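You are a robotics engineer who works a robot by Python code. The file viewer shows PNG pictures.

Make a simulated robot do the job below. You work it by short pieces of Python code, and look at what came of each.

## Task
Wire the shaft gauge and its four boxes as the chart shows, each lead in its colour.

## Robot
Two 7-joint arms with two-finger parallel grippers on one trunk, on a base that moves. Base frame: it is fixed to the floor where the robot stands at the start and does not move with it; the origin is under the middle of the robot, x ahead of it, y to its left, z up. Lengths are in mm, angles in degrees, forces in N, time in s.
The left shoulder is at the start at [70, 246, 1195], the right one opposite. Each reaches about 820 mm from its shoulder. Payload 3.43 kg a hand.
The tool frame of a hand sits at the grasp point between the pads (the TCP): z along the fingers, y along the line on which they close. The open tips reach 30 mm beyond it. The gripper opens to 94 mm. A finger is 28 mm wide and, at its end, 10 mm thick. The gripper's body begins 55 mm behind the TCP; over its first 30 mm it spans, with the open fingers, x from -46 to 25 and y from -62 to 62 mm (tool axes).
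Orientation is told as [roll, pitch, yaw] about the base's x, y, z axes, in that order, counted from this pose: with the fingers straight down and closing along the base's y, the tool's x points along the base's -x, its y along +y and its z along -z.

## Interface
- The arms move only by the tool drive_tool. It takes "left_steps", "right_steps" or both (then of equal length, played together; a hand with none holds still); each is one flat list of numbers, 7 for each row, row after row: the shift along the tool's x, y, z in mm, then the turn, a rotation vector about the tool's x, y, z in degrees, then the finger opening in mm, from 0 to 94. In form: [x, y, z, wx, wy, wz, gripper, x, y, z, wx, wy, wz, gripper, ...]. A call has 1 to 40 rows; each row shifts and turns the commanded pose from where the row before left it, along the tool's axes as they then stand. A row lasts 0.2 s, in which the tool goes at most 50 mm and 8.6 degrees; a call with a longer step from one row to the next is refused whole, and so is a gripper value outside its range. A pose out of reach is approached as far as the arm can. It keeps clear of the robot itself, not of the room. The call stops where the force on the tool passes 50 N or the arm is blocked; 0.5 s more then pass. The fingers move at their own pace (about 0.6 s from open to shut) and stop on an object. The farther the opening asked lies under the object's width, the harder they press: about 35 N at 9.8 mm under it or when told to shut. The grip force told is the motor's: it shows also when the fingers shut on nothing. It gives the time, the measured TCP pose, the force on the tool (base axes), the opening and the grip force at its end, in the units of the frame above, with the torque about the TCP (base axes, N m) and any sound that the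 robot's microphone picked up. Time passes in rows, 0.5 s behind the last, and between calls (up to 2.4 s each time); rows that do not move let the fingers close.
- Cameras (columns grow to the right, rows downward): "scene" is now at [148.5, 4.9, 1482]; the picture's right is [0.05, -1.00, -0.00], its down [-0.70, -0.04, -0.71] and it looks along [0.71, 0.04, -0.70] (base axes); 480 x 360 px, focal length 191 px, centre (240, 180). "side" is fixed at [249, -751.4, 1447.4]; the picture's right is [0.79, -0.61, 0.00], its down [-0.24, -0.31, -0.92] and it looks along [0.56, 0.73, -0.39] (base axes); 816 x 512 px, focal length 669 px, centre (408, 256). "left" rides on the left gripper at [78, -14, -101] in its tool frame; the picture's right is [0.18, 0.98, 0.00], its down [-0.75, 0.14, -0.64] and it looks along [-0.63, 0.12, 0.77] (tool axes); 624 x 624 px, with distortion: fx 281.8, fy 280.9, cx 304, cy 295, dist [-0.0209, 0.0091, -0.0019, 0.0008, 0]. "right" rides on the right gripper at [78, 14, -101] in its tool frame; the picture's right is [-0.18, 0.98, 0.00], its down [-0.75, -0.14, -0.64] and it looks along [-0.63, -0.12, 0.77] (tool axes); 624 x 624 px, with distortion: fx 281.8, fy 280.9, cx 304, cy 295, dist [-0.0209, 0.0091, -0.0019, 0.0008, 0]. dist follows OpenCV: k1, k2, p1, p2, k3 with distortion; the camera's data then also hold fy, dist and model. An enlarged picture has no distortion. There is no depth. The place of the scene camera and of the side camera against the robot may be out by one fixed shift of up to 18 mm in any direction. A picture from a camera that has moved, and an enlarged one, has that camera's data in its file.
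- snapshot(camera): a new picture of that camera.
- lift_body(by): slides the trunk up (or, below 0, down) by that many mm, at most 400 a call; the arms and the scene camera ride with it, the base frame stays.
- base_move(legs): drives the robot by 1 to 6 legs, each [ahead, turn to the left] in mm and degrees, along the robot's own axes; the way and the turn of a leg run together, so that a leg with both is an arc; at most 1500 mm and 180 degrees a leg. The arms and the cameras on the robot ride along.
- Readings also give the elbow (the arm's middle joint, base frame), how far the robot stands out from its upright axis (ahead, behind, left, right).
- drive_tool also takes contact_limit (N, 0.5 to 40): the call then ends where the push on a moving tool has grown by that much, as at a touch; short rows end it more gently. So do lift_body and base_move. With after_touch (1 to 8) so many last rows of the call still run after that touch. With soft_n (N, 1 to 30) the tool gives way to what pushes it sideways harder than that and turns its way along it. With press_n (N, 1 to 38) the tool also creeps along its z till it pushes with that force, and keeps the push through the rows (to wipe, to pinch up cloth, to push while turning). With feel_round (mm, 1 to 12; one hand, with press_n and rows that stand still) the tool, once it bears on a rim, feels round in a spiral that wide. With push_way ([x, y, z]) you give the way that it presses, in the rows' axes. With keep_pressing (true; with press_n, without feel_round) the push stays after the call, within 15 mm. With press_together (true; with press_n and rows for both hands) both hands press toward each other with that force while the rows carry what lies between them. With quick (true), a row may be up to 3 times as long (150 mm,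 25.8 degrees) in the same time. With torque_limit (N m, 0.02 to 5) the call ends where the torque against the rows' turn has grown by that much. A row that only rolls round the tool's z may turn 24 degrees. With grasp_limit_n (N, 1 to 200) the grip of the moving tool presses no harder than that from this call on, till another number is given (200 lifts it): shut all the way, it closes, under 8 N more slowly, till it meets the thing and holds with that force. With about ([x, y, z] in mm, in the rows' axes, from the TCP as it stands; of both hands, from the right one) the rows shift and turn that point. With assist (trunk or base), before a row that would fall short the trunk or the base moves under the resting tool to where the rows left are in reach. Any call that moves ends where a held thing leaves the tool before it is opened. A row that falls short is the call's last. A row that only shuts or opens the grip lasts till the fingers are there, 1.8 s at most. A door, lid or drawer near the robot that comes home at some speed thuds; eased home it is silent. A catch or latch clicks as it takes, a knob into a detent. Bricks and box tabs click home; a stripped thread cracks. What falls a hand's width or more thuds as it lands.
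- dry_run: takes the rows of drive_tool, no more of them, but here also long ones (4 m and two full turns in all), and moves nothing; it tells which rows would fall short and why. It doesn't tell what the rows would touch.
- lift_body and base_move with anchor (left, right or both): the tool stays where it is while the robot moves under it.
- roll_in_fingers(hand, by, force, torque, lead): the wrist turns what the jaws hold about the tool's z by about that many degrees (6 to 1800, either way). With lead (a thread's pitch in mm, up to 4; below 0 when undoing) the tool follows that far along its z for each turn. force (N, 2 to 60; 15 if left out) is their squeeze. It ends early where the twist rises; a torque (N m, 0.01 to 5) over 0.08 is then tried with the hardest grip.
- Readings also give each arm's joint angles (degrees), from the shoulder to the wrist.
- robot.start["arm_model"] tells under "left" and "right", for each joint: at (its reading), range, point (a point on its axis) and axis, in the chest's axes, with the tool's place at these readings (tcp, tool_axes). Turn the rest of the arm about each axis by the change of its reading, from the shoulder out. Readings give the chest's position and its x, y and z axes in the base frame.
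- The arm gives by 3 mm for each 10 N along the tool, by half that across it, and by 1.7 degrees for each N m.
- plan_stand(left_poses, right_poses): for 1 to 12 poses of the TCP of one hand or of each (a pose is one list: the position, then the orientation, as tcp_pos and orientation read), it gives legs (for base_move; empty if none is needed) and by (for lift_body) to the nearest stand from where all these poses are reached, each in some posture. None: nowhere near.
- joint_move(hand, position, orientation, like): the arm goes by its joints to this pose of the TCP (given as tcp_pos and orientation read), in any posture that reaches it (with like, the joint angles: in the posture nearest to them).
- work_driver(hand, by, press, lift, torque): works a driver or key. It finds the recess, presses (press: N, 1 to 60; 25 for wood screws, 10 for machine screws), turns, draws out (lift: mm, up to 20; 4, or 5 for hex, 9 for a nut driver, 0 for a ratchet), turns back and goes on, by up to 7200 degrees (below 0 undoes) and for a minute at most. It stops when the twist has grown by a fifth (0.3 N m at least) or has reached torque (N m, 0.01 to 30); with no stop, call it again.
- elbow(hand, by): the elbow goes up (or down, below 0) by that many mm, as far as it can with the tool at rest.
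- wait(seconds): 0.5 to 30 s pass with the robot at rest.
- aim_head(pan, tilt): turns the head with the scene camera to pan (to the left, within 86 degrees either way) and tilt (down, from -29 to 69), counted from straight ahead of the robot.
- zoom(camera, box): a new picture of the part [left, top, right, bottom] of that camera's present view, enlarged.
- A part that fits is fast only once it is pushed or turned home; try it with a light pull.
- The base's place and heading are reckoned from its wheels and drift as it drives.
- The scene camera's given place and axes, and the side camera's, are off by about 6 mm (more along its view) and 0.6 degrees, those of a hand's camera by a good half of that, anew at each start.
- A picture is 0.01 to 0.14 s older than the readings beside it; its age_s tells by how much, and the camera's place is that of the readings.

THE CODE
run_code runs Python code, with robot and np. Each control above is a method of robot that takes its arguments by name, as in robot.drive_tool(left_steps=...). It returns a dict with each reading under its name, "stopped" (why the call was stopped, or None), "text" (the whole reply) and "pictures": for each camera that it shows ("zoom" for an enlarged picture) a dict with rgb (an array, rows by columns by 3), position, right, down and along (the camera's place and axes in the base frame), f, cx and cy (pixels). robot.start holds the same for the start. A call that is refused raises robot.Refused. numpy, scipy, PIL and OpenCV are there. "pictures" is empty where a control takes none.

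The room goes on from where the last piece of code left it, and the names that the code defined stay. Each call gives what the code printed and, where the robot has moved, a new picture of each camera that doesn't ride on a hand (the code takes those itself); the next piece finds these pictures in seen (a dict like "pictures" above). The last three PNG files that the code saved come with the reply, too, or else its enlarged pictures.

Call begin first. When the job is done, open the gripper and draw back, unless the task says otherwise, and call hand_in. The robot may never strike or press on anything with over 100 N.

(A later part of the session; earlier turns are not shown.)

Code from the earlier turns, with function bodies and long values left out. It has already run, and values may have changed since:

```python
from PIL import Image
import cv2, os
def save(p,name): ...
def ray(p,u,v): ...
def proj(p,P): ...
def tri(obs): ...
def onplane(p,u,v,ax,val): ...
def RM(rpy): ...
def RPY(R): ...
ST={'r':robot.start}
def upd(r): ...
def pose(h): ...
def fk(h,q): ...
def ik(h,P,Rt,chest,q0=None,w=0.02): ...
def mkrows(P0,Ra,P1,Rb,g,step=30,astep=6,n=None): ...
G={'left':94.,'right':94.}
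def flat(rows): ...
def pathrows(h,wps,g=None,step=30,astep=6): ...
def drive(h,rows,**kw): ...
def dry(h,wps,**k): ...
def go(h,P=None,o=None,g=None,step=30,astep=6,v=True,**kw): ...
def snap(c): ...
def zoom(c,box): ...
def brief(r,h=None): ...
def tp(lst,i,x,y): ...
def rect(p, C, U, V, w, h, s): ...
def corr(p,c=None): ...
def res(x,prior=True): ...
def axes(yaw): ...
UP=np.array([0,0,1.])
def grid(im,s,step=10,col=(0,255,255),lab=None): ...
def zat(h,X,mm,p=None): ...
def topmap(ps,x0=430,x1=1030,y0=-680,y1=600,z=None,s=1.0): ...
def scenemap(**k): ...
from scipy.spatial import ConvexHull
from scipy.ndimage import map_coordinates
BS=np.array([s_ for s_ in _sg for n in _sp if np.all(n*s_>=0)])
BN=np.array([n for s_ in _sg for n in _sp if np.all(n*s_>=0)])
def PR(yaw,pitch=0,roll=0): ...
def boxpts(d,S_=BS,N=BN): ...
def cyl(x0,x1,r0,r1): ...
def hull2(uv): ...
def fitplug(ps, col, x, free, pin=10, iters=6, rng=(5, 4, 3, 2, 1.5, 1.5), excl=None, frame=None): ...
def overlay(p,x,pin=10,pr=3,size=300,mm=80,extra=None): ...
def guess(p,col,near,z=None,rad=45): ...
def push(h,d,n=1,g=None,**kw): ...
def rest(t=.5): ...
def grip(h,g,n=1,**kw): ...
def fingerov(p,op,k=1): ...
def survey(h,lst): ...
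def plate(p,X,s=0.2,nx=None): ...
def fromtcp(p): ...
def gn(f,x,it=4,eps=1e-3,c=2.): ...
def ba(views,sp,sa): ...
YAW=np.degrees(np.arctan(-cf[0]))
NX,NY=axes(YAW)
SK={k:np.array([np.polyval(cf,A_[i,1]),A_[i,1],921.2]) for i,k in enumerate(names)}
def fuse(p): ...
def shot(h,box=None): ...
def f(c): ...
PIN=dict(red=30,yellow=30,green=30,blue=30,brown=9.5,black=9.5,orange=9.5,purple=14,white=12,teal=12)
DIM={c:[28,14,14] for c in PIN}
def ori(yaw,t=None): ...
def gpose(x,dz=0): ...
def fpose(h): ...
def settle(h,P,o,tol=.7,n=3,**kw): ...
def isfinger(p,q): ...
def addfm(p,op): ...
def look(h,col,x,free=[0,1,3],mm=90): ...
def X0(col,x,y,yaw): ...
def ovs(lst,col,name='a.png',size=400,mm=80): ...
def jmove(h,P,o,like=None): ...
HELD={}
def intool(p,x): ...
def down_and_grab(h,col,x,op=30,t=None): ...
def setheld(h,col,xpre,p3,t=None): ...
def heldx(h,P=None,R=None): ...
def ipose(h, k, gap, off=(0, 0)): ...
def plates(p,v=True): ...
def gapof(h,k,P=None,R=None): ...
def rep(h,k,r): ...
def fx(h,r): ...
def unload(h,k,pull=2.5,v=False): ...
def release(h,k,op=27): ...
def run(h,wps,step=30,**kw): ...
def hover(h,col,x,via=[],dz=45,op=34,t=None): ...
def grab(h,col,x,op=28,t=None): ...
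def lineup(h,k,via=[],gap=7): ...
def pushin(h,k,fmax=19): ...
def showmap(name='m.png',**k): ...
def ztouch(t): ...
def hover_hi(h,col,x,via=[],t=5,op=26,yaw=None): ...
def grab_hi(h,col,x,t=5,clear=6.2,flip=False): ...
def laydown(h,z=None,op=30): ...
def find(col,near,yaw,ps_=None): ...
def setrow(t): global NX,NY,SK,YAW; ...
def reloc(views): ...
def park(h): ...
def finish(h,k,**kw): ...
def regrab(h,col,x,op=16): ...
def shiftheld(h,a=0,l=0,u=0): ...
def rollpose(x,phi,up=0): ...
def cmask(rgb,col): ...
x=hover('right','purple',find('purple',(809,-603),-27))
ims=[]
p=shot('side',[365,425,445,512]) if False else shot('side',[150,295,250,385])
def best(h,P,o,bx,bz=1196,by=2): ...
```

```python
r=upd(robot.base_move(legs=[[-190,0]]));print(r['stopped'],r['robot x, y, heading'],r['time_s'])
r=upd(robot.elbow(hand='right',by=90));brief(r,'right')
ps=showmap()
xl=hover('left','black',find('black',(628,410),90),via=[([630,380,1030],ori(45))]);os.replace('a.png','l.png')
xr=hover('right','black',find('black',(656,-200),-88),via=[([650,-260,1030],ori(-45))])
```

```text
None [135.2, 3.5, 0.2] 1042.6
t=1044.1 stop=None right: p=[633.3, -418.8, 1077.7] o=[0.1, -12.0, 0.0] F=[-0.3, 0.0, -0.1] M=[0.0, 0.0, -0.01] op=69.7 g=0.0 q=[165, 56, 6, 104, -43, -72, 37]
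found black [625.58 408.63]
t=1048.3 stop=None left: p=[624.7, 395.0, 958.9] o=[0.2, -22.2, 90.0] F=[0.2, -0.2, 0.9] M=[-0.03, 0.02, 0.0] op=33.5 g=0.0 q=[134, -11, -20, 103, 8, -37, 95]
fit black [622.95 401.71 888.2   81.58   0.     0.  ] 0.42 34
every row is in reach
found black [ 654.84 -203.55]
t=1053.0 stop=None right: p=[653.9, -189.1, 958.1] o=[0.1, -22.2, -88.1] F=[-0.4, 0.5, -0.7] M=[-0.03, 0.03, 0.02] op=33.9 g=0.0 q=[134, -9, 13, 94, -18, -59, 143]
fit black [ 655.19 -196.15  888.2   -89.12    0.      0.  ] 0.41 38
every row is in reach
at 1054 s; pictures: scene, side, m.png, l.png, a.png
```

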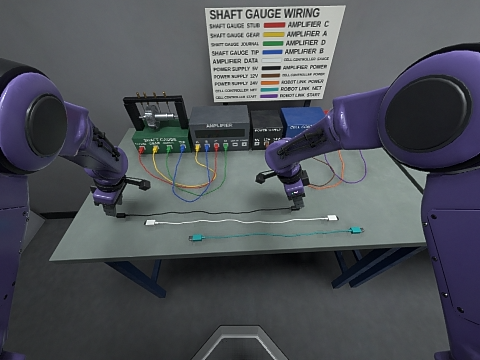

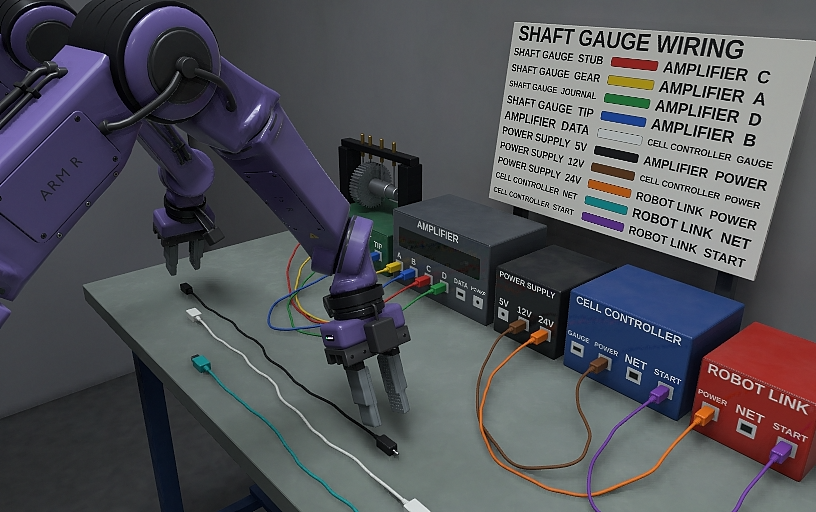

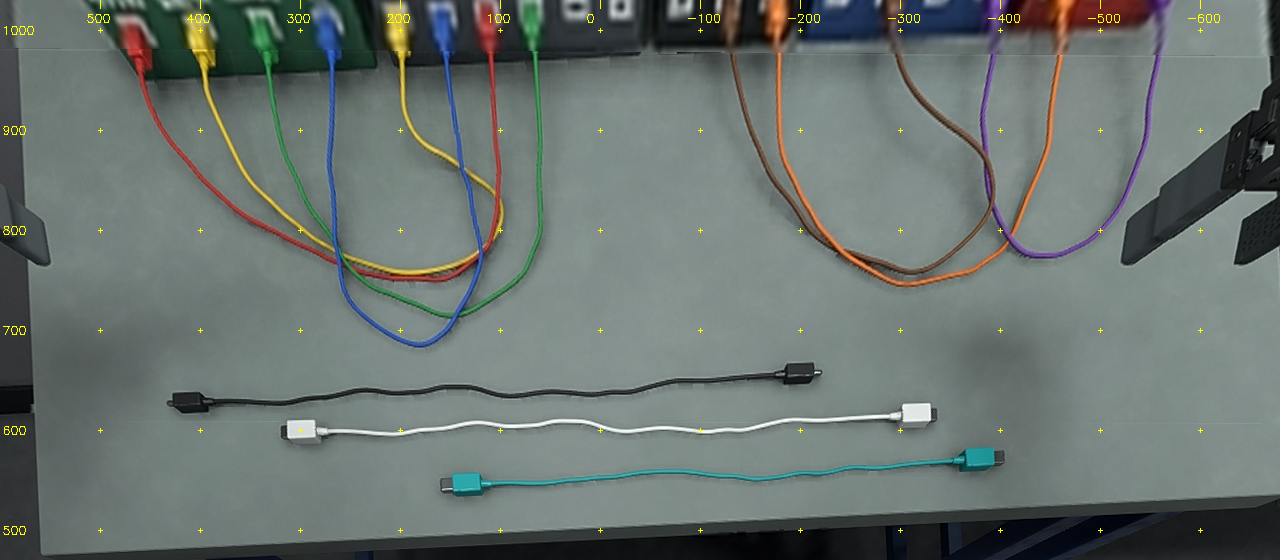

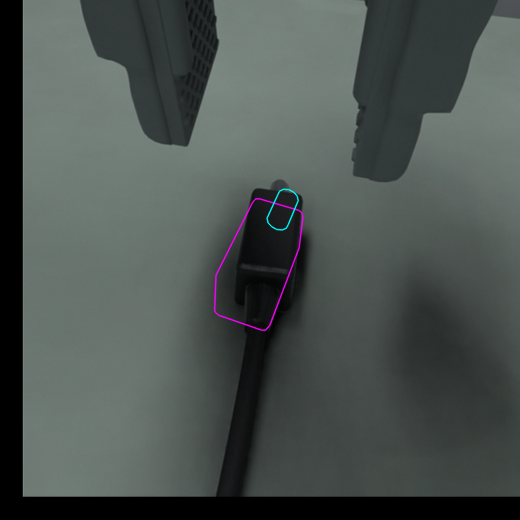

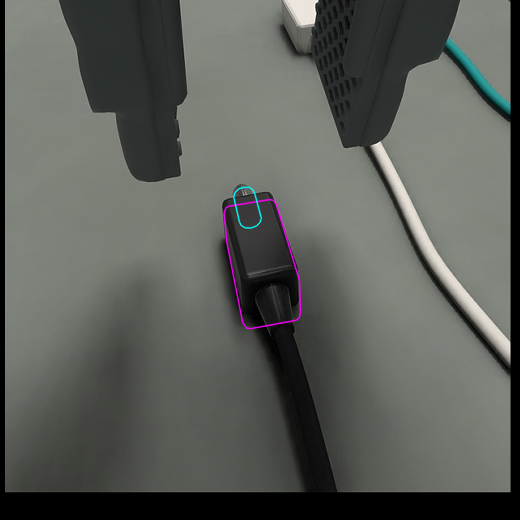

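```python
from scipy.optimize import minimize
def silpts(p,x,pin,pinw=4.2):
    Rp=PR(*x[3:6]);B=boxpts(x[6:9]);uv=proj(p,B@Rp.T+x[:3]);hv=ConvexHull(uv).vertices;sc=p['f']/((x[:3]-p['position'])@p['along'])
    ex=[hull2(proj(p,c@Rp.T+x[:3])).astype(np.float32) for c in (cyl(-x[6]/2-14,-x[6]/2,3.6,5.8),)]
    S1=[];N1=[];NN=[];W=[]
    for a,b in zip(hv,np.roll(hv,-1)):
        e=uv[b]-uv[a];l=np.linalg.norm(e)
        if l<3*sc: continue
        n=np.array([e[1],-e[0]])/l;m=int(2*l/sc)
        for t in (np.arange(m)+.5)/m:
            q=uv[a]+t*e
            if any(cv2.pointPolygonTest(c,(float(q[0]),float(q[1])),False)>=0 for c in ex) or isfinger(p,q+n*sc): continue
            S1.append(BS[a]*(1-t)+BS[b]*t);N1.append(BN[a]*(1-t)+BN[b]*t);NN.append(n)
    return np.array(S1),np.array(N1),np.array(NN),sc
def edgefit(ps_,col,x,free=[0,1,3],search=5):
    x=np.array(x,float);D=[]
    for p in ps_:
        S1,N1,NN,sc=silpts(p,x,PIN[col]);g=np.log(p['rgb'].astype(np.float32).mean(2)+12);gs=[]
        for sg in(.45*sc,.2*sc):
            b=cv2.GaussianBlur(g,(0,0),sg)-cv2.GaussianBlur(g,(0,0),sg*5)*.7;gs.append((cv2.Sobel(b,cv2.CV_32F,1,0)/8*sg,cv2.Sobel(b,cv2.CV_32F,0,1)/8*sg))
        D.append((p,S1,N1,NN,gs))
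    def score(z,lv):
        s=0
        for p,S1,N1,NN,gs in D:
            uv=proj(p,boxpts(z[6:9],S1,N1)@PR(*z[3:6]).T+z[:3]).T[::-1]
            d=map_coordinates(gs[lv][0],uv,order=1)*NN[:,0]+map_coordinates(gs[lv][1],uv,order=1)*NN[:,1]
            d=d if col=='black' else np.abs(d)
            s+=np.mean(np.sign(d)*np.sqrt(np.abs(d)+.002))
        return s
    a,l=axes(x[3]);bs=(-9,x)
    if search:
        for da in np.arange(-search*1.4,search*1.4+.1,1):
            for dl in np.arange(-search,search+.1,.6):
                for dy in(-4,-2,0,2,4):
                    z=x.copy();z[:3]+=a*da+l*dl;z[3]+=dy;s=score(z,0)
                    if s>bs[0]: bs=(s,z)
    x=bs[1]
    for lv in(0,1):
        def f(y):
            z=x.copy();z[free]+=y;return -score(z,lv)
        s=minimize(f,np.zeros(len(free)),method='Nelder-Mead',options=dict(initial_simplex=np.vstack([np.zeros(len(free)),np.eye(len(free))*.5]),xatol=.03,fatol=1e-5));x=x.copy();x[free]+=s.x
    return x,-s.fun
_look=look
def look(h,col,x,free=[0,1,3],mm=90):
    if col not in('black','white'): return _look(h,col,x,free,mm)
    p=addfm(zat(h,np.array(x[:3]),mm),ST['r'][h+'_opening']);x,s=edgefit([p],col,x,free,search=5 if mm>100 else 2.4);print('efit',col,x[:4],round(s,3));return x,p
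xl,p1=look('left','black',X0('black',625.5,408,90),mm=130);xr,p2=look('right','black',X0('black',655,-201,-88),mm=130)
ovs([(xl,p1),(xr,p2)],'black',size=450,mm=70)
```

```text
efit black [624.41 406.61 888.2   93.35] 0.267
efit black [ 655.47 -199.05  888.2   -87.46] 0.289
at 1054 s; pictures: a.png
```

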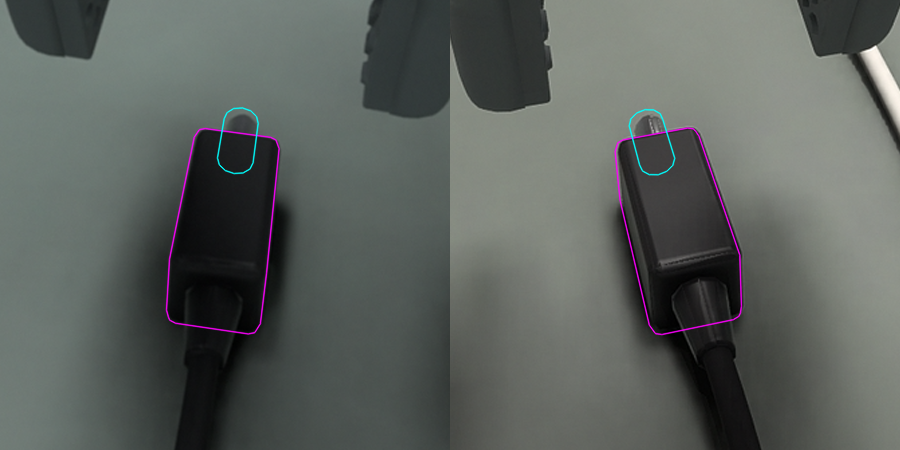

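```python
a=grab('left','black',xl);os.replace('a.png','l.png')
if a: print(grab('right','black',xr))
```

```text
efit black [625.37 404.12 888.2   93.66] 0.259
efit black [625.47 404.77 888.2   93.47] 0.246
touch [626.1, 391.1, 914.4] [0.4, 0.0, -0.7] True
grip 12.6 35.0
held ahead/left/up [ 14.2   0.  -24.7]
efit black [ 655.63 -198.14  888.2   -87.44] 0.293
touch [655.5, -183.4, 912.4] [-0.2, -0.1, 0.9] True
grip 12.9 35.1
held ahead/left/up [ 14.18   0.   -24.7 ]
True
at 1080 s; pictures: scene, side, l.png, a.png
```

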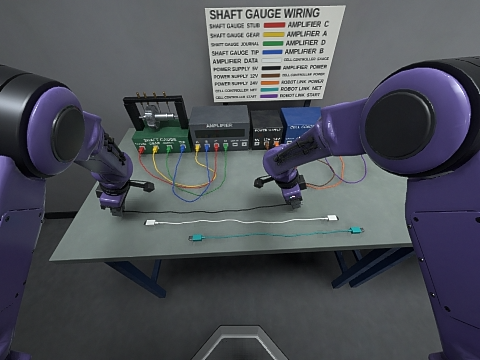

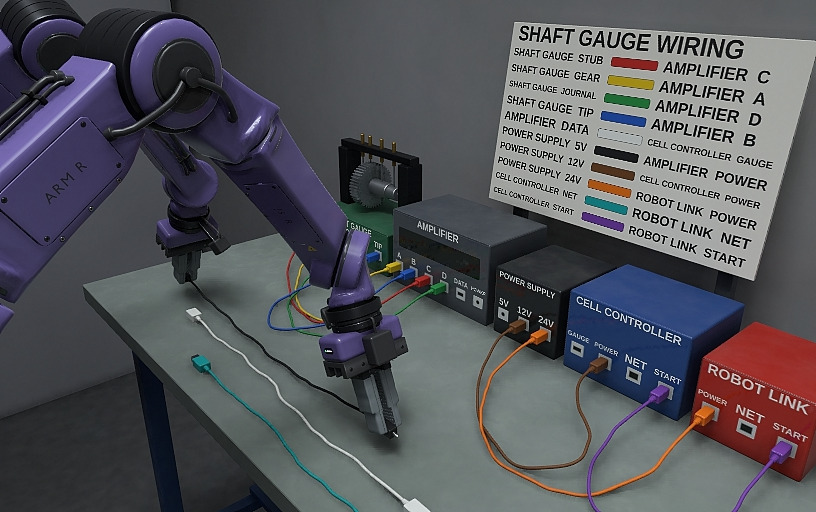

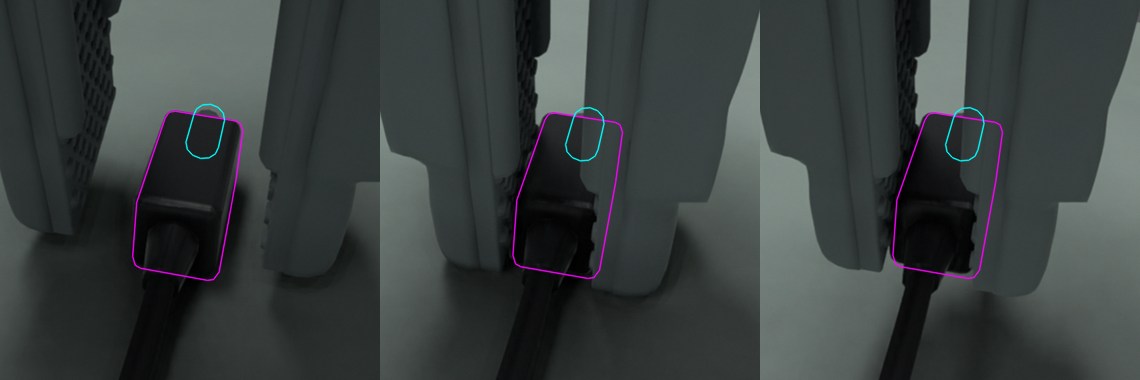

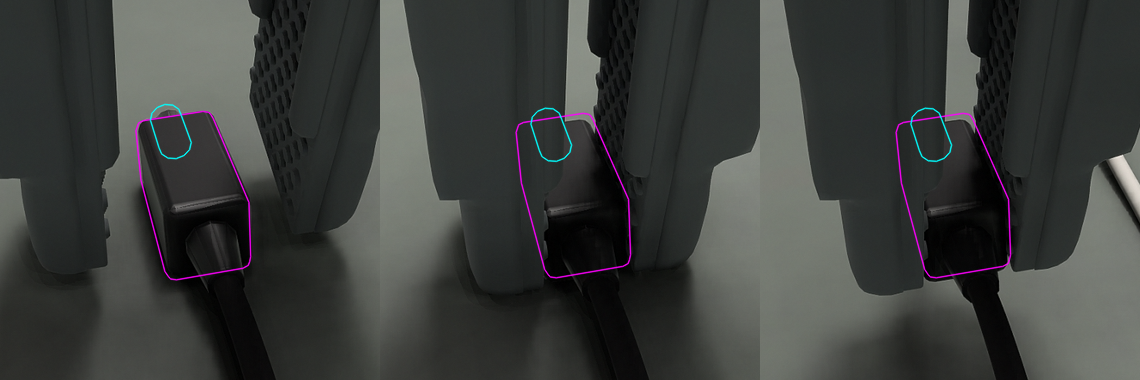

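```python
def both(l,r_,step=22,astep=5,**kw):
    (Pl,Rl),(Pr,Rr_)=pose('left'),pose('right');tl=(np.array(l[0],float),RM(l[1]));tr=(np.array(r_[0],float),RM(r_[1]))
    n=max(len(mkrows(Pl,Rl,*tl,0,step,astep)),len(mkrows(Pr,Rr_,*tr,0,step,astep)))
    a=flat(mkrows(Pl,Rl,*tl,G['left'],n=n));b=flat(mkrows(Pr,Rr_,*tr,G['right'],n=n))
    t=robot.dry_run(left_steps=a,right_steps=b)['text']
    if 'fall short' in t: print('DRY',t);return None
    r=upd(robot.drive_tool(left_steps=a,right_steps=b,**kw));brief(r);return r
r=both(([635,300,990],ori(75)),([650,-200,990],ori(-75)))
if r and not r['stopped']: r=both(([660,130,1070],ori(10)),([660,-260,1070],ori(-10)))
```

```text
t=1082.6 stop=None left: p=[635.0, 301.1, 992.1] o=[-0.1, -22.1, 75.0] F=[0.0, 0.3, 0.4] M=[0.01, 0.0, -0.01] op=12.6 g=35.1 q=[145, -13, -5, 108, -5, -39, 101] right: p=[650.2, -198.7, 988.7] o=[-0.4, -22.1, -75.2] F=[-0.4, -0.9, 0.4] M=[-0.01, 0.01, -0.02] op=12.9 g=35.7 q=[141, -6, 14, 100, -22, -55, 132]
t=1086.0 stop=None left: p=[659.0, 130.6, 1069.1] o=[-0.1, -22.0, 9.9] F=[-0.1, -0.1, 0.4] M=[-0.01, -0.01, 0.02] op=12.6 g=34.7 q=[156, -2, 20, 109, -23, -37, 63] right: p=[660.4, -261.5, 1070.2] o=[-0.2, -21.9, -9.8] F=[-0.2, -0.8, 0.0] M=[0.0, -0.02, 0.0] op=12.9 g=35.0 q=[156, 31, 17, 114, -52, -49, 69]
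at 1086 s; pictures: scene, side
```

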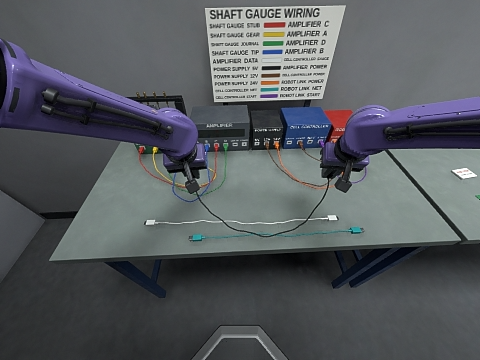

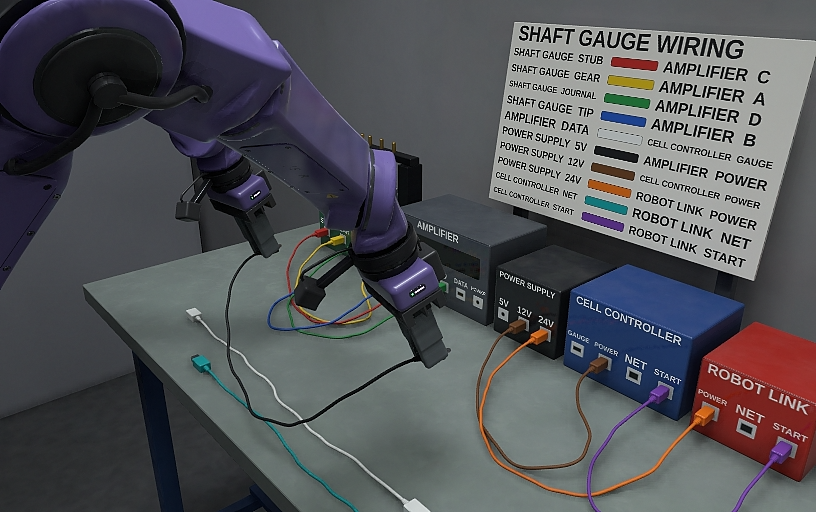

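```python
r=upd(robot.base_move(legs=[[190,0]]));print(r['stopped'],r['robot x, y, heading'])
r=both(([860,40,1010],ori(0)),([860,-330,1010],ori(0)));rest()
vs=[shot('left'),shot('right')]
r=both(([850,-10,1000],ori(8)),([850,-300,1020],ori(-8)));rest()
vs+=[shot('left'),shot('right')]
for p in vs: plates(p)
reloc(vs)
for p in vs: plates(p)
```

```text
None [321.9, 1.1, 0.0]
t=1092.0 stop=None left: p=[864.4, 41.1, 1007.7] o=[0.1, -21.7, -0.2] F=[0.0, 0.0, 0.5] M=[-0.01, -0.04, -0.01] op=12.6 g=35.0 q=[144, -12, 25, 99, -25, -32, 62] right: p=[862.6, -330.1, 1008.0] o=[0.1, -21.8, 0.0] F=[0.0, 0.3, -0.1] M=[-0.01, 0.01, 0.01] op=12.9 g=34.5 q=[149, 43, 12, 110, -62, -43, 50]
t=1094.3 stop=None left: p=[849.8, -10.9, 1001.3] o=[-0.1, -22.1, 8.2] F=[-0.3, 0.6, -0.5] M=[-0.02, 0.01, 0.0] op=12.6 g=35.1 q=[135, -9, 38, 94, -45, -48, 95] right: p=[849.8, -298.9, 1020.7] o=[0.0, -22.3, -7.6] F=[-0.7, 0.2, -0.3] M=[0.03, 0.03, 0.02] op=12.9 g=34.3 q=[152, 35, 11, 115, -63, -41, 66]
plates (left,up) {'APOW': [2.2, 0.4], '5V': [2.4, 0.5]}
plates (left,up) {'GAUGE': [2.1, 0.2]}
plates (left,up) {'5V': [2.5, 0.1]}
plates (left,up) {'GAUGE': [2.6, 1.1]}
row [ 1.17  2.29  0.02 -0.01] sd [0.79 0.25 0.25 0.33] n 5 rms px 0.24276695832120396
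plates (left,up) {'APOW': [-0.2, 0.1], '5V': [0.0, 0.1]}
plates (left,up) {'GAUGE': [-0.1, -0.4]}
plates (left,up) {'5V': [0.1, -0.3]}
plates (left,up) {'GAUGE': [0.3, 0.5]}
at 1095 s; pictures: scene, side
```

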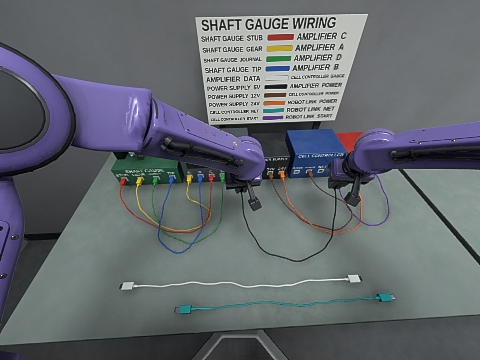

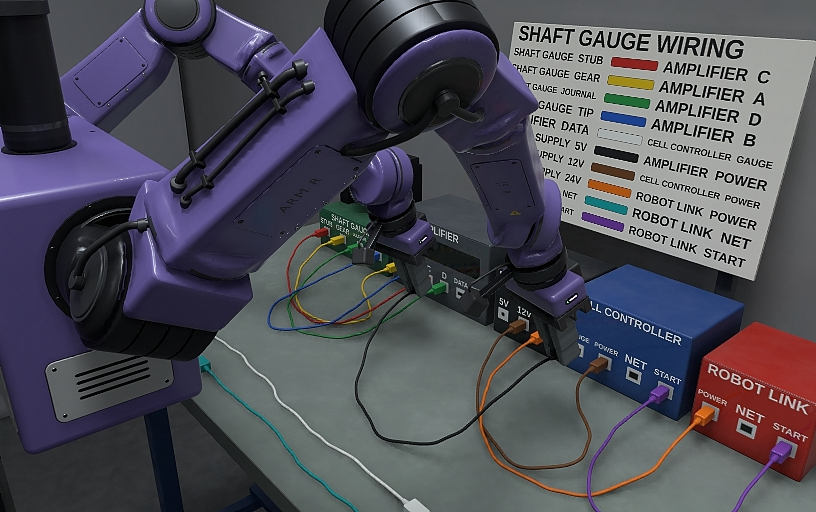

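```python
ok=False
if lineup('left','APOW'):
    if pushin('left','APOW'): finish('left','APOW');os.replace('a.png','l.png');park('left');ok=True
if ok and lineup('right','5V',via=[([860,-110,1010],ori(0))]):
    if pushin('right','5V'): finish('right','5V');park('right');ps=showmap()
```

```text
t=1096.2 stop=None left: p=[904.1, -24.2, 957.2] o=[-0.4, -21.8, 2.5] F=[-0.5, 0.6, -0.5] M=[0.01, 0.02, 0.0] op=12.6 g=35.3 q=[121, -10, 36, 78, -48, -48, 84]
plates (left,up) {'5V': [0.6, 1.2]}
lateral error [-0.  -0.2] F [0.0, 0.1, 0.4]
[-11.4 F0][-10.7 F0][-10.5 F1][-7.8 F3][-7.3 F5][-5.2 F6][-5.4 F10][-5.0 F12][-1.7 F8 snap][-0.7 F10][-0.7 F16]
t 1111.5 face [-0.7  0.   1.9] F [-16.    0.4   1.7] op 12.6 stop  {}
pull [ 3.1 -2.5  2.2] face [-1.4 -0.5  0.6]
t 1114.6 face [-1.5 -0.6  0.7] F [ 0.4 -4.   2.5] op 12.6 stop  {}
seated offset (ahead,left,up) [0.  0.4 0. ] 0.05 32
t=1125.1 stop=None left: p=[821.4, 418.5, 1083.0] o=[0.2, -11.9, 0.3] F=[0.7, 0.3, 1.5] M=[0.01, 0.0, 0.01] op=49.8 g=0.1 q=[165, 57, 8, 104, -44, -74, 40]
t=1128.3 stop=None right: p=[909.1, -83.6, 958.8] o=[0.7, -22.3, 2.7] F=[-0.4, -0.1, -0.5] M=[-0.01, -0.02, 0.03] op=12.9 g=34.8 q=[126, 7, 32, 92, -59, -39, 74]
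plates (left,up) {'DATA': [0.0, -0.0], 'GAUGE': [0.2, 0.1]}
lateral error [-0.  -1.2] F [0.7, -0.2, -0.6]
[-11.9 F1][-10.9 F-0][-9.0 F0][-8.0 F1][-5.0 F4][-4.5 F5][-3.6 F8][-3.4 F11][-0.0 F7][0.6 F8 snap][0.8 F14][0.8 F17]
t 1144.5 face [ 0.8 -1.2  1.2] F [-16.9  -1.5   0.4] op 12.9 stop  {}
pull [ 4.2 -0.6  0.9] face [ 0.8 -1.3  1.2]
t 1147.9 face [ 0.8 -1.3  1.2] F [0.2 0.6 1.1] op 12.9 stop  {}
seated offset (ahead,left,up) [ 0.1 -1.   0. ] 0.14 32
t=1156.8 stop=None right: p=[822.9, -421.9, 1079.6] o=[-0.2, -11.8, 0.2] F=[0.9, -0.2, 0.3] M=[0.0, 0.03, 0.0] op=50.0 g=0.0 q=[165, 56, 6, 103, -43, -73, 37]
at 1157 s; pictures: scene, side, l.png, a.png, m.png
```

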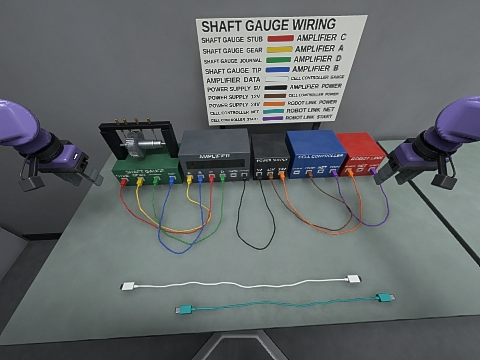

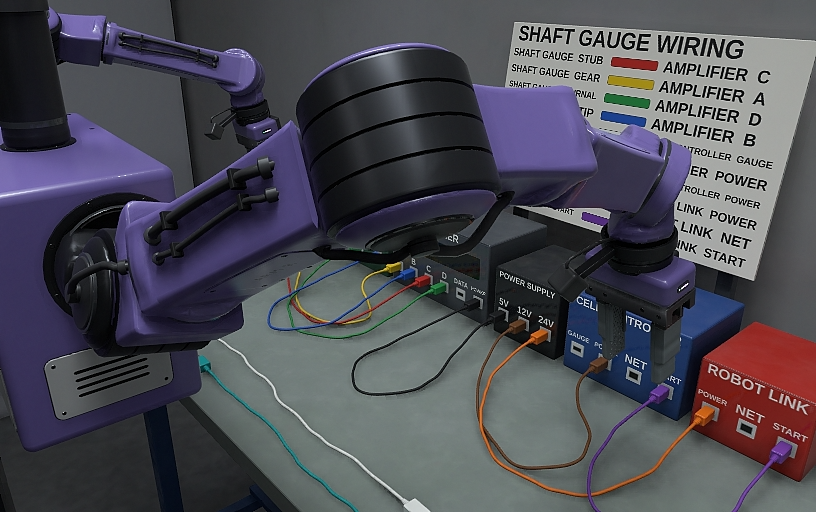

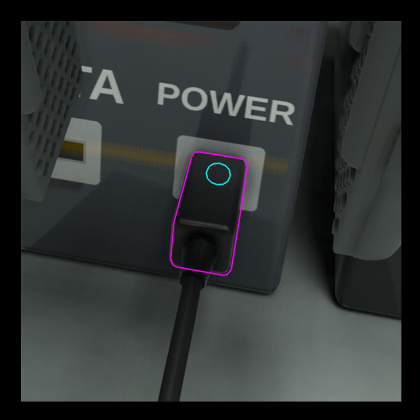

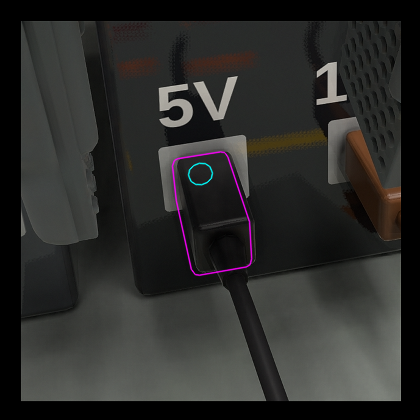

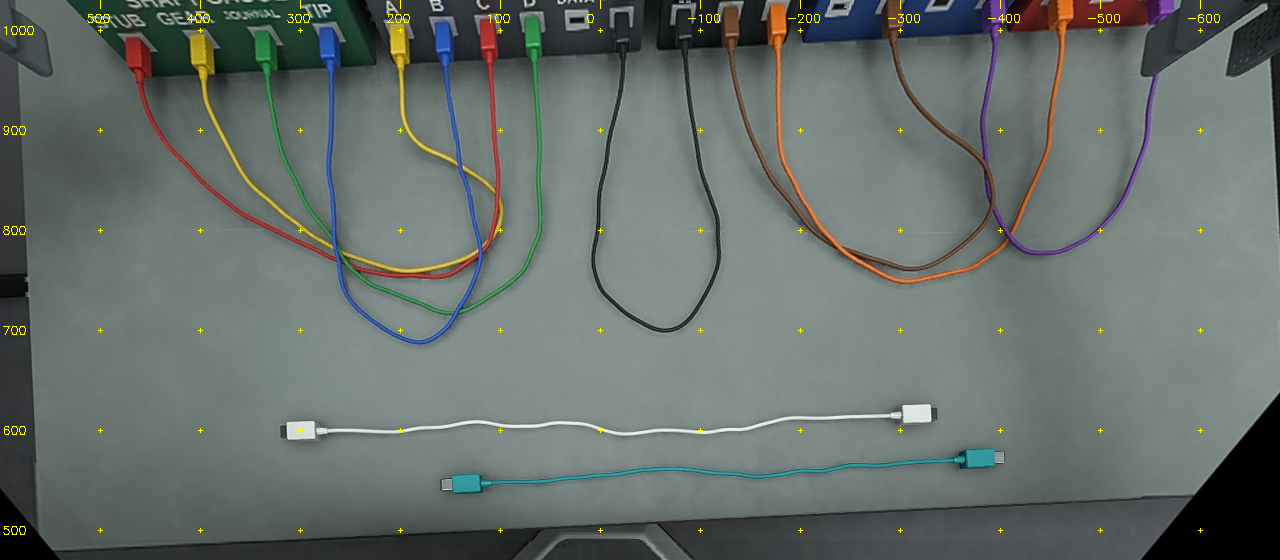

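```python
r=upd(robot.base_move(legs=[[-205,0]]));print(r['stopped'],r['robot x, y, heading'])
DIM['white']=[28,18,14];DIM['teal']=[28,18,14];PIN['white']=10;PIN['teal']=13
run('right',[([605,-350,985],ori(0,8))]);grip('right',94);rest()
xw=X0('white',614,-316,-88);xt=X0('teal',570,-378,-88)
pwA=zat('right',xw[:3],90);ptA=zat('right',xt[:3],90)
xr=hover('right','white',xw,via=[([610,-320,1010],ori(-45))],op=40);pwB=addfm(zat('right',xw[:3],90),40);ptB=addfm(zat('right',xt[:3],90),40)
xx,s=edgefit([pwB],'white',xw);xx,s=edgefit([pwA,pwB],'white',xx,[0,1,2,3,6,7,8],search=3);print(xx,s)
xy,e,n=fitplug([ptA,ptB],'teal',xt,[0,1,2,3,6,7,8],pin=13,excl=isfinger);print(xy,e,n)
Image.fromarray(np.vstack([np.hstack([overlay(p,x_,PIN[c],size=450,mm=70) for p in pp]) for c,x_,pp in(('white',xx,(pwA,pwB)),('teal',xy,(ptA,ptB)))])).save('a.png')
```

```text
None [113.4, 4.2, 0.2]
t=1160.1 stop=None right: p=[602.5, -350.6, 985.7] o=[-0.2, -8.2, -0.1] F=[0.0, -0.2, 0.8] M=[0.0, 0.01, -0.01] op=50.0 g=0.0 q=[149, 48, 11, 111, -52, -57, 46]
t=1165.3 stop=None right: p=[613.1, -303.2, 957.6] o=[0.2, -22.2, -88.2] F=[0.8, 0.1, 0.3] M=[0.03, -0.02, -0.01] op=39.5 g=0.0 q=[138, 5, 5, 104, -32, -50, 138]
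efit white [ 614.9  -310.45  888.2   -88.39] 0.384
every row is in reach
[ 614.72 -309.05  887.11  -88.27    0.      0.     27.98   18.01   13.63] 0.7613304267967341
[ 571.45 -371.81  886.63  -86.71    0.      0.     28.37   18.34   12.65] 0.11605453481608266 95
at 1166 s; pictures: scene, side, a.png
```

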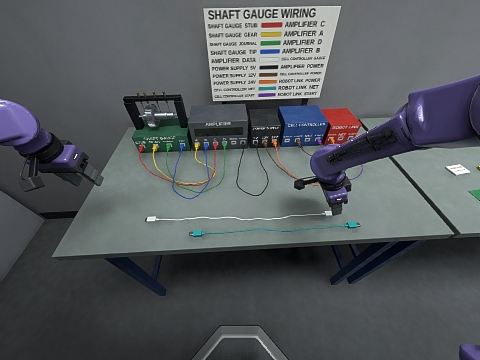

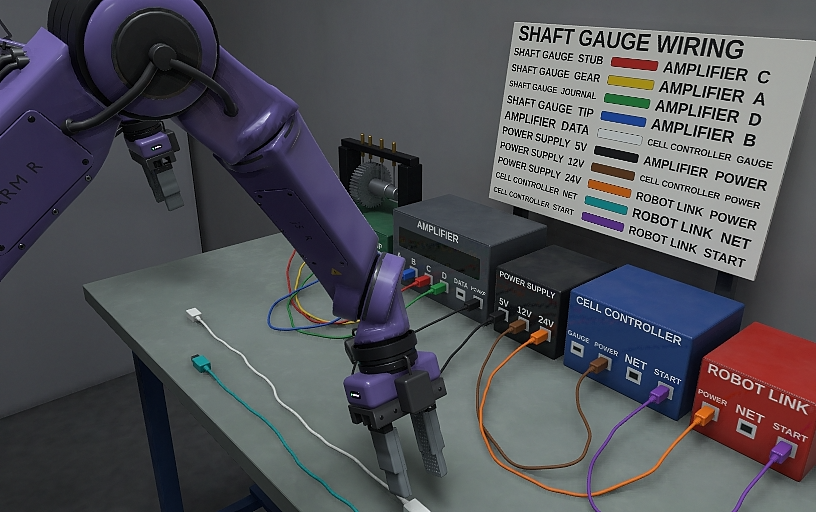

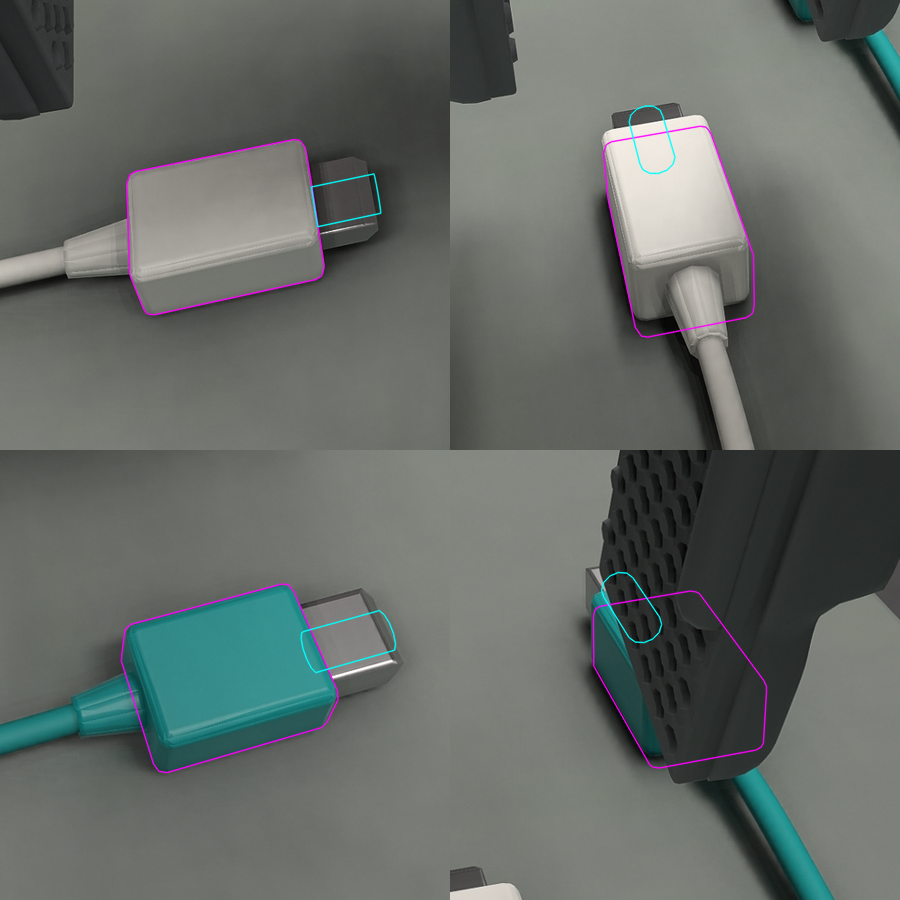

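```python
import inspect
def edgefit(ps_,col,x,free=[0,1,3],search=5):
    x=np.array(x,float);D=[]
    for p in ps_:
        S1,N1,NN,sc=silpts(p,x,PIN[col]);g=np.log(p['rgb'].astype(np.float32).mean(2)+(12 if col=='black' else 80));gs=[]
        for sg in(.45*sc,.2*sc):
            b=cv2.GaussianBlur(g,(0,0),sg)-cv2.GaussianBlur(g,(0,0),sg*5)*.7;gs.append((cv2.Sobel(b,cv2.CV_32F,1,0)/8*sg,cv2.Sobel(b,cv2.CV_32F,0,1)/8*sg))
        D.append((p,S1,N1,NN,gs))
    def score(z,lv):
        s=0
        for p,S1,N1,NN,gs in D:
            uv=proj(p,boxpts(z[6:9],S1,N1)@PR(*z[3:6]).T+z[:3]).T[::-1]
            d=map_coordinates(gs[lv][0],uv,order=1)*NN[:,0]+map_coordinates(gs[lv][1],uv,order=1)*NN[:,1]
            d=d if col=='black' else -d
            s+=np.mean(d/np.sqrt(np.abs(d)+.003))
        return s
    a,l=axes(x[3]);bs=(-9,x)
    if search:
        for da in np.arange(-search*1.6,search*1.6+.1,.8):
            for dl in np.arange(-search,search+.1,.6):
                for dy in(-3,-1.5,0,1.5,3):
                    z=x.copy();z[:3]+=a*da+l*dl;z[3]+=dy;s=score(z,0)
                    if s>bs[0]: bs=(s,z)
    x=bs[1]
    for lv in(0,1):
        def f(y):
            z=x.copy();z[free]+=y;return -score(z,lv)
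        s=minimize(f,np.zeros(len(free)),method='Nelder-Mead',options=dict(initial_simplex=np.vstack([np.zeros(len(free)),np.eye(len(free))*.5]),xatol=.03,fatol=1e-5));x=x.copy();x[free]+=s.x
    return x,-s.fun
xa,s=edgefit([pwA],'white',X0('white',614,-311,-88));xa,s=edgefit([pwA],'white',xa,[0,1,3,6,7,8],search=0);print(xa,s)
xb,s=edgefit([pwB],'white',X0('white',614,-311,-88));xb,s=edgefit([pwB],'white',xb,[0,1,3,7,8],search=0);print(xb,s)
print(fitplug([ptA],'teal',X0('teal',570,-372,-87),[0,1,3,6,7,8],pin=13))
ovs([(xa,pwA),(xb,pwB)],'white',size=450,mm=70)
```

```text
[ 614.11 -309.15  888.2   -88.26    0.      0.     27.85   18.03   13.31] 0.31783760796033134
[ 614.9  -310.85  888.2   -88.55    0.      0.     28.     17.89   13.27] 0.3231852609072941
(array([ 570.87, -371.33,  888.2 ,  -86.92,    0.  ,    0.  ,   27.76,   17.59,   14.54]), 0.03260643824418298, 72)
at 1166 s; pictures: a.png
```

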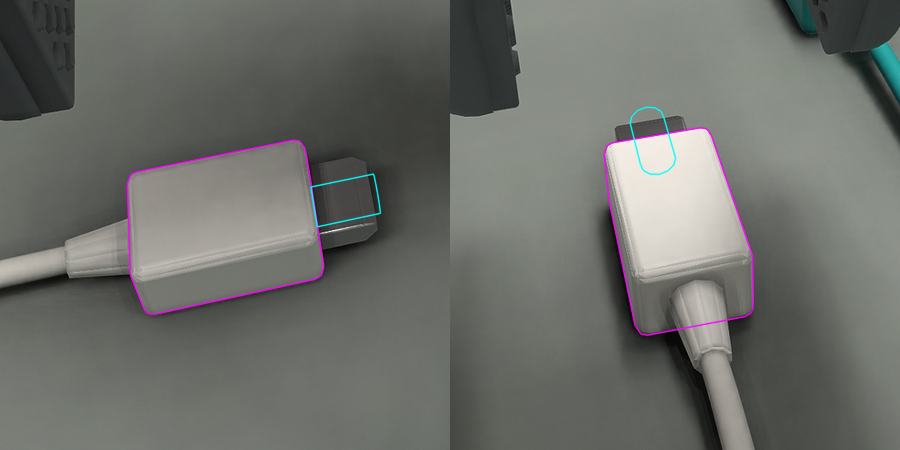

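```python
DIM['white']=[28,18,13.6];PIN['white']=9;DIM['teal']=[28,18,14];PIN['teal']=13
xr=X0('white',614.5,-310,-88.4)
xl=hover('left','white',X0('white',597,300,90),via=[([605,330,1030],ori(45))],op=38);os.replace('a.png','h.png')
if xl is not None and grab('left','white',xl,op=32):
    os.replace('a.png','l.png');print(grab('right','white',xr,op=32))
```

```text
t=1170.0 stop=None left: p=[597.5, 285.0, 957.0] o=[0.0, -22.1, 89.8] F=[0.9, -1.1, 0.5] M=[0.02, 0.0, 0.0] op=37.8 g=0.0 q=[139, 4, 8, 108, -34, -52, 145]
efit white [595.2  293.57 888.2   91.68] 0.272
every row is in reach
efit white [593.81 293.05 888.2   91.61] 0.318
touch [593.0, 280.9, 913.9] [0.2, -0.1, 0.1] True
grip 16.8 35.3
held ahead/left/up [ 12.81  -0.   -24.7 ]
efit white [ 613.94 -311.04  888.2   -88.02] 0.323
touch [613.8, -295.6, 912.7] [-0.4, -0.3, 0.3] True
grip 16.9 33.9
held ahead/left/up [ 14.08  -0.   -24.7 ]
True
at 1194 s; pictures: scene, side, h.png, l.png, a.png
```

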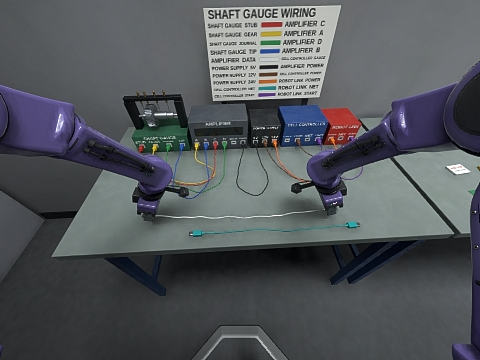

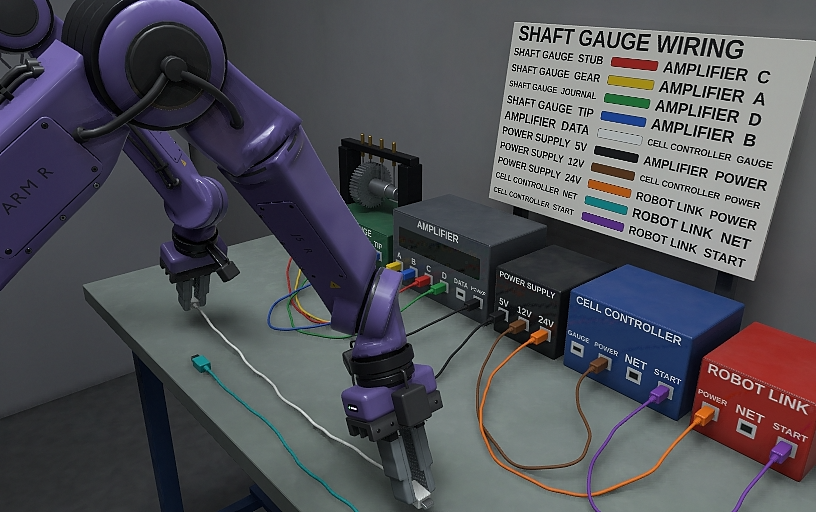

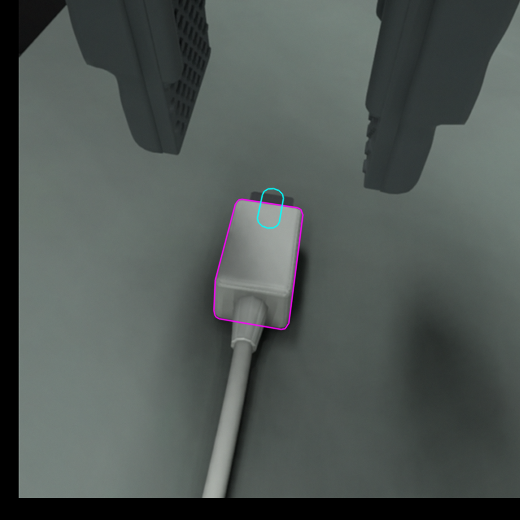

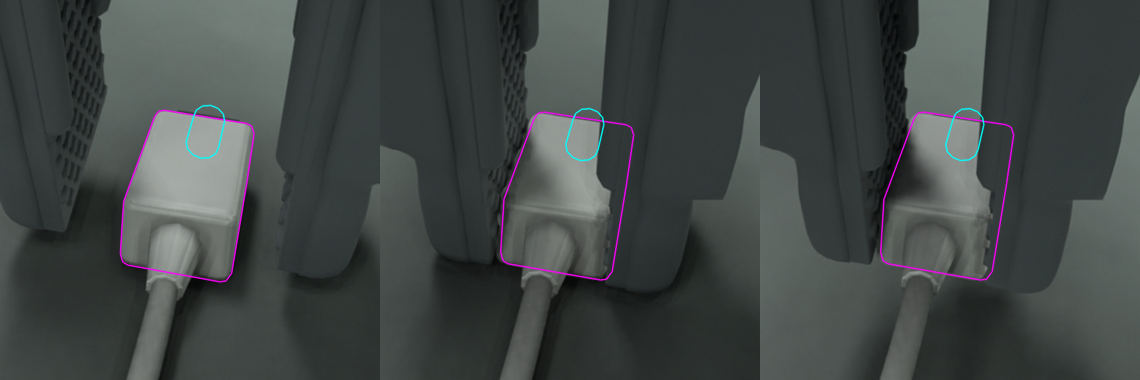

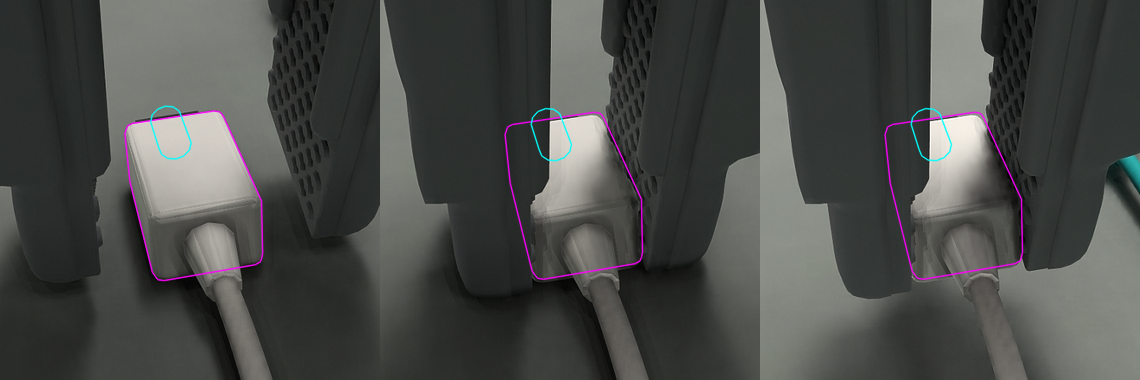

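```python
r=both(([605,220,1000],ori(75)),([615,-290,1000],ori(-75)))
if r and not r['stopped']: r=both(([645,110,1075],ori(10)),([645,-310,1075],ori(-10)))
if r and not r['stopped']:
    r=upd(robot.base_move(legs=[[208,0]]));print(r['stopped'],r['robot x, y, heading'])
    vs=[]
    for l,r_ in [(([870,85,1005],ori(0)),([875,-390,1005],ori(0))),(([865,15,1030],ori(0,30)),([870,-290,1005],ori(0))),(([870,80,1000],ori(3)),([870,-260,1030],ori(0,30)))]:
        both(l,r_);rest();vs+=[shot('left'),shot('right')]
    reloc(vs)
    for p in vs: plates(p)
```

```text
t=1195.5 stop=None left: p=[605.1, 220.7, 1000.0] o=[0.1, -21.8, 75.0] F=[-0.4, 0.9, 0.0] M=[0.02, 0.03, 0.01] op=16.8 g=35.1 q=[145, 2, 17, 109, -32, -56, 138] right: p=[614.4, -291.0, 1003.4] o=[-0.3, -21.9, -75.1] F=[0.1, 0.3, -0.3] M=[-0.02, -0.01, 0.0] op=16.9 g=34.4 q=[146, 6, 8, 109, -34, -52, 128]
t=1198.9 stop=None left: p=[646.0, 108.8, 1075.2] o=[0.2, -22.3, 9.8] F=[0.3, 0.3, -0.7] M=[-0.03, 0.0, -0.01] op=16.8 g=34.9 q=[144, 15, 37, 107, -49, -56, 90] right: p=[646.2, -308.5, 1072.4] o=[-0.1, -22.1, -9.9] F=[0.6, 0.0, 0.4] M=[-0.02, -0.02, 0.02] op=16.9 g=34.2 q=[157, 38, 14, 113, -55, -51, 64]
None [323.8, 2.5, 0.1]
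t=1203.1 stop=None left: p=[871.3, 84.1, 1003.5] o=[0.1, -22.0, -0.1] F=[-0.2, 0.9, 0.0] M=[-0.01, 0.01, 0.01] op=16.8 g=35.3 q=[134, 11, 37, 102, -60, -47, 84] right: p=[879.7, -389.7, 1003.2] o=[0.0, -21.8, 0.2] F=[-0.7, -0.4, 0.2] M=[0.01, 0.02, -0.01] op=16.9 g=34.5 q=[147, 52, 12, 103, -60, -47, 39]
t=1205.4 stop=None left: p=[868.2, 16.7, 1032.6] o=[-0.4, -29.8, 0.3] F=[-0.4, 0.2, -0.6] M=[0.02, 0.0, 0.01] op=16.8 g=35.0 q=[138, -1, 40, 101, -63, -45, 97] right: p=[870.4, -288.0, 1005.8] o=[-0.1, -21.8, -0.2] F=[-0.3, 0.5, 0.3] M=[-0.01, 0.03, 0.01] op=16.9 g=34.0 q=[145, 39, 17, 111, -64, -42, 58]
t=1207.3 stop=None left: p=[868.4, 78.6, 996.4] o=[0.2, -21.9, 2.8] F=[-0.3, -0.3, -1.2] M=[0.01, 0.01, -0.01] op=16.8 g=35.3 q=[134, 8, 36, 102, -59, -46, 89] right: p=[870.2, -262.4, 1029.8] o=[0.3, -30.1, -0.2] F=[-0.2, 0.2, -0.2] M=[0.0, -0.05, 0.0] op=16.9 g=34.1 q=[151, 33, 14, 117, -78, -33, 72]
row [-0.49  5.92  0.4   0.37] sd [0.67 0.24 0.16 0.32] n 6 rms px 0.563080459463194
plates (left,up) {'DATA': [-0.4, -0.3]}
plates (left,up) {'CNET': [0.5, -0.3]}
plates (left,up) {}
plates (left,up) {'GAUGE': [0.2, 1.0]}
plates (left,up) {'DATA': [0.1, 0.2]}
plates (left,up) {'GAUGE': [-1.2, 0.7]}
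at 1208 s; pictures: scene, side
```

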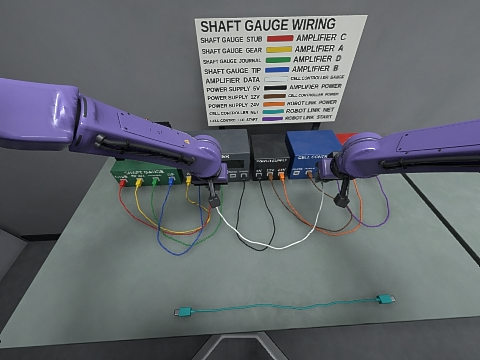

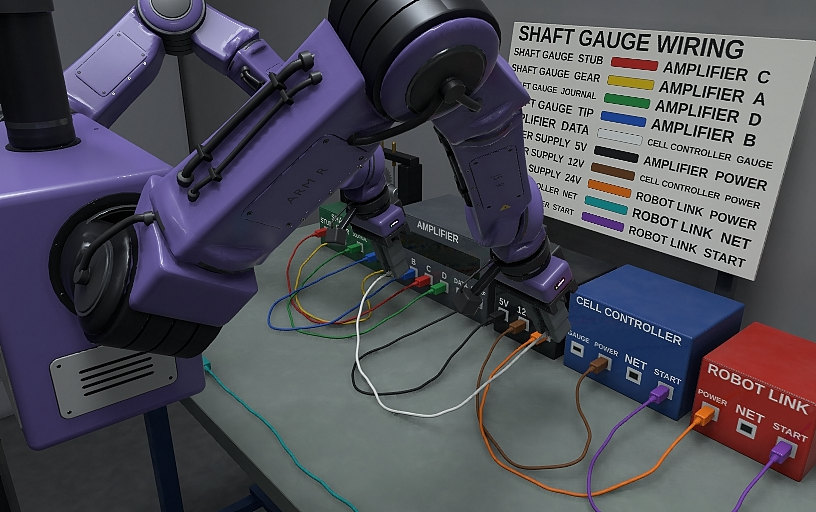

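```python
def release(h,k,op=None):
    col=HELD[h][0];grip(h,op or DIM[col][1]+12,2)
    push(h,UP*22-NX*4,3,contact_limit=8);r=push(h,UP*16-NX*22,3,contact_limit=8);grip(h,50);rest()
    x=np.r_[SK[k]-NX*DIM[col][0]/2,YAW,0,0,DIM[col]];p=addfm(zat(h,x[:3],90),50)
    HELD.pop(h);return x,p
def faceview(h,k,name='f.png',w=150):
    p=zat(h,SK[k],w*.9);im=rect(p,SK[k],-NY,-UP,w,60,.15);H,W=im.shape[:2]
    for j,X in SK.items():
        u=(W-1)/2-((X-SK[k])@NY)/.15
        if 0<u<W: cv2.rectangle(im,(int(u-11/.15),int(H/2-10/.15)),(int(u+11/.15),int(H/2+10/.15)),(255,0,255),1)
    Image.fromarray(im).save(name)
go('right',[850,-330,1030],ori(0),v=False)
if lineup('left','DATA',via=[([875,25,985],ori(2))]): faceview('left','DATA')
```

```text
t=1210.6 stop=None left: p=[902.2, 20.1, 960.7] o=[-0.5, -22.0, 2.9] F=[-0.4, 0.1, 0.0] M=[0.02, -0.02, -0.02] op=16.8 g=35.1 q=[122, -1, 38, 86, -57, -48, 88]
plates (left,up) {}
lateral error [ 0.3 -0.1] F [-0.3, 0.9, -0.7]
at 1216 s; pictures: scene, side, f.png
```

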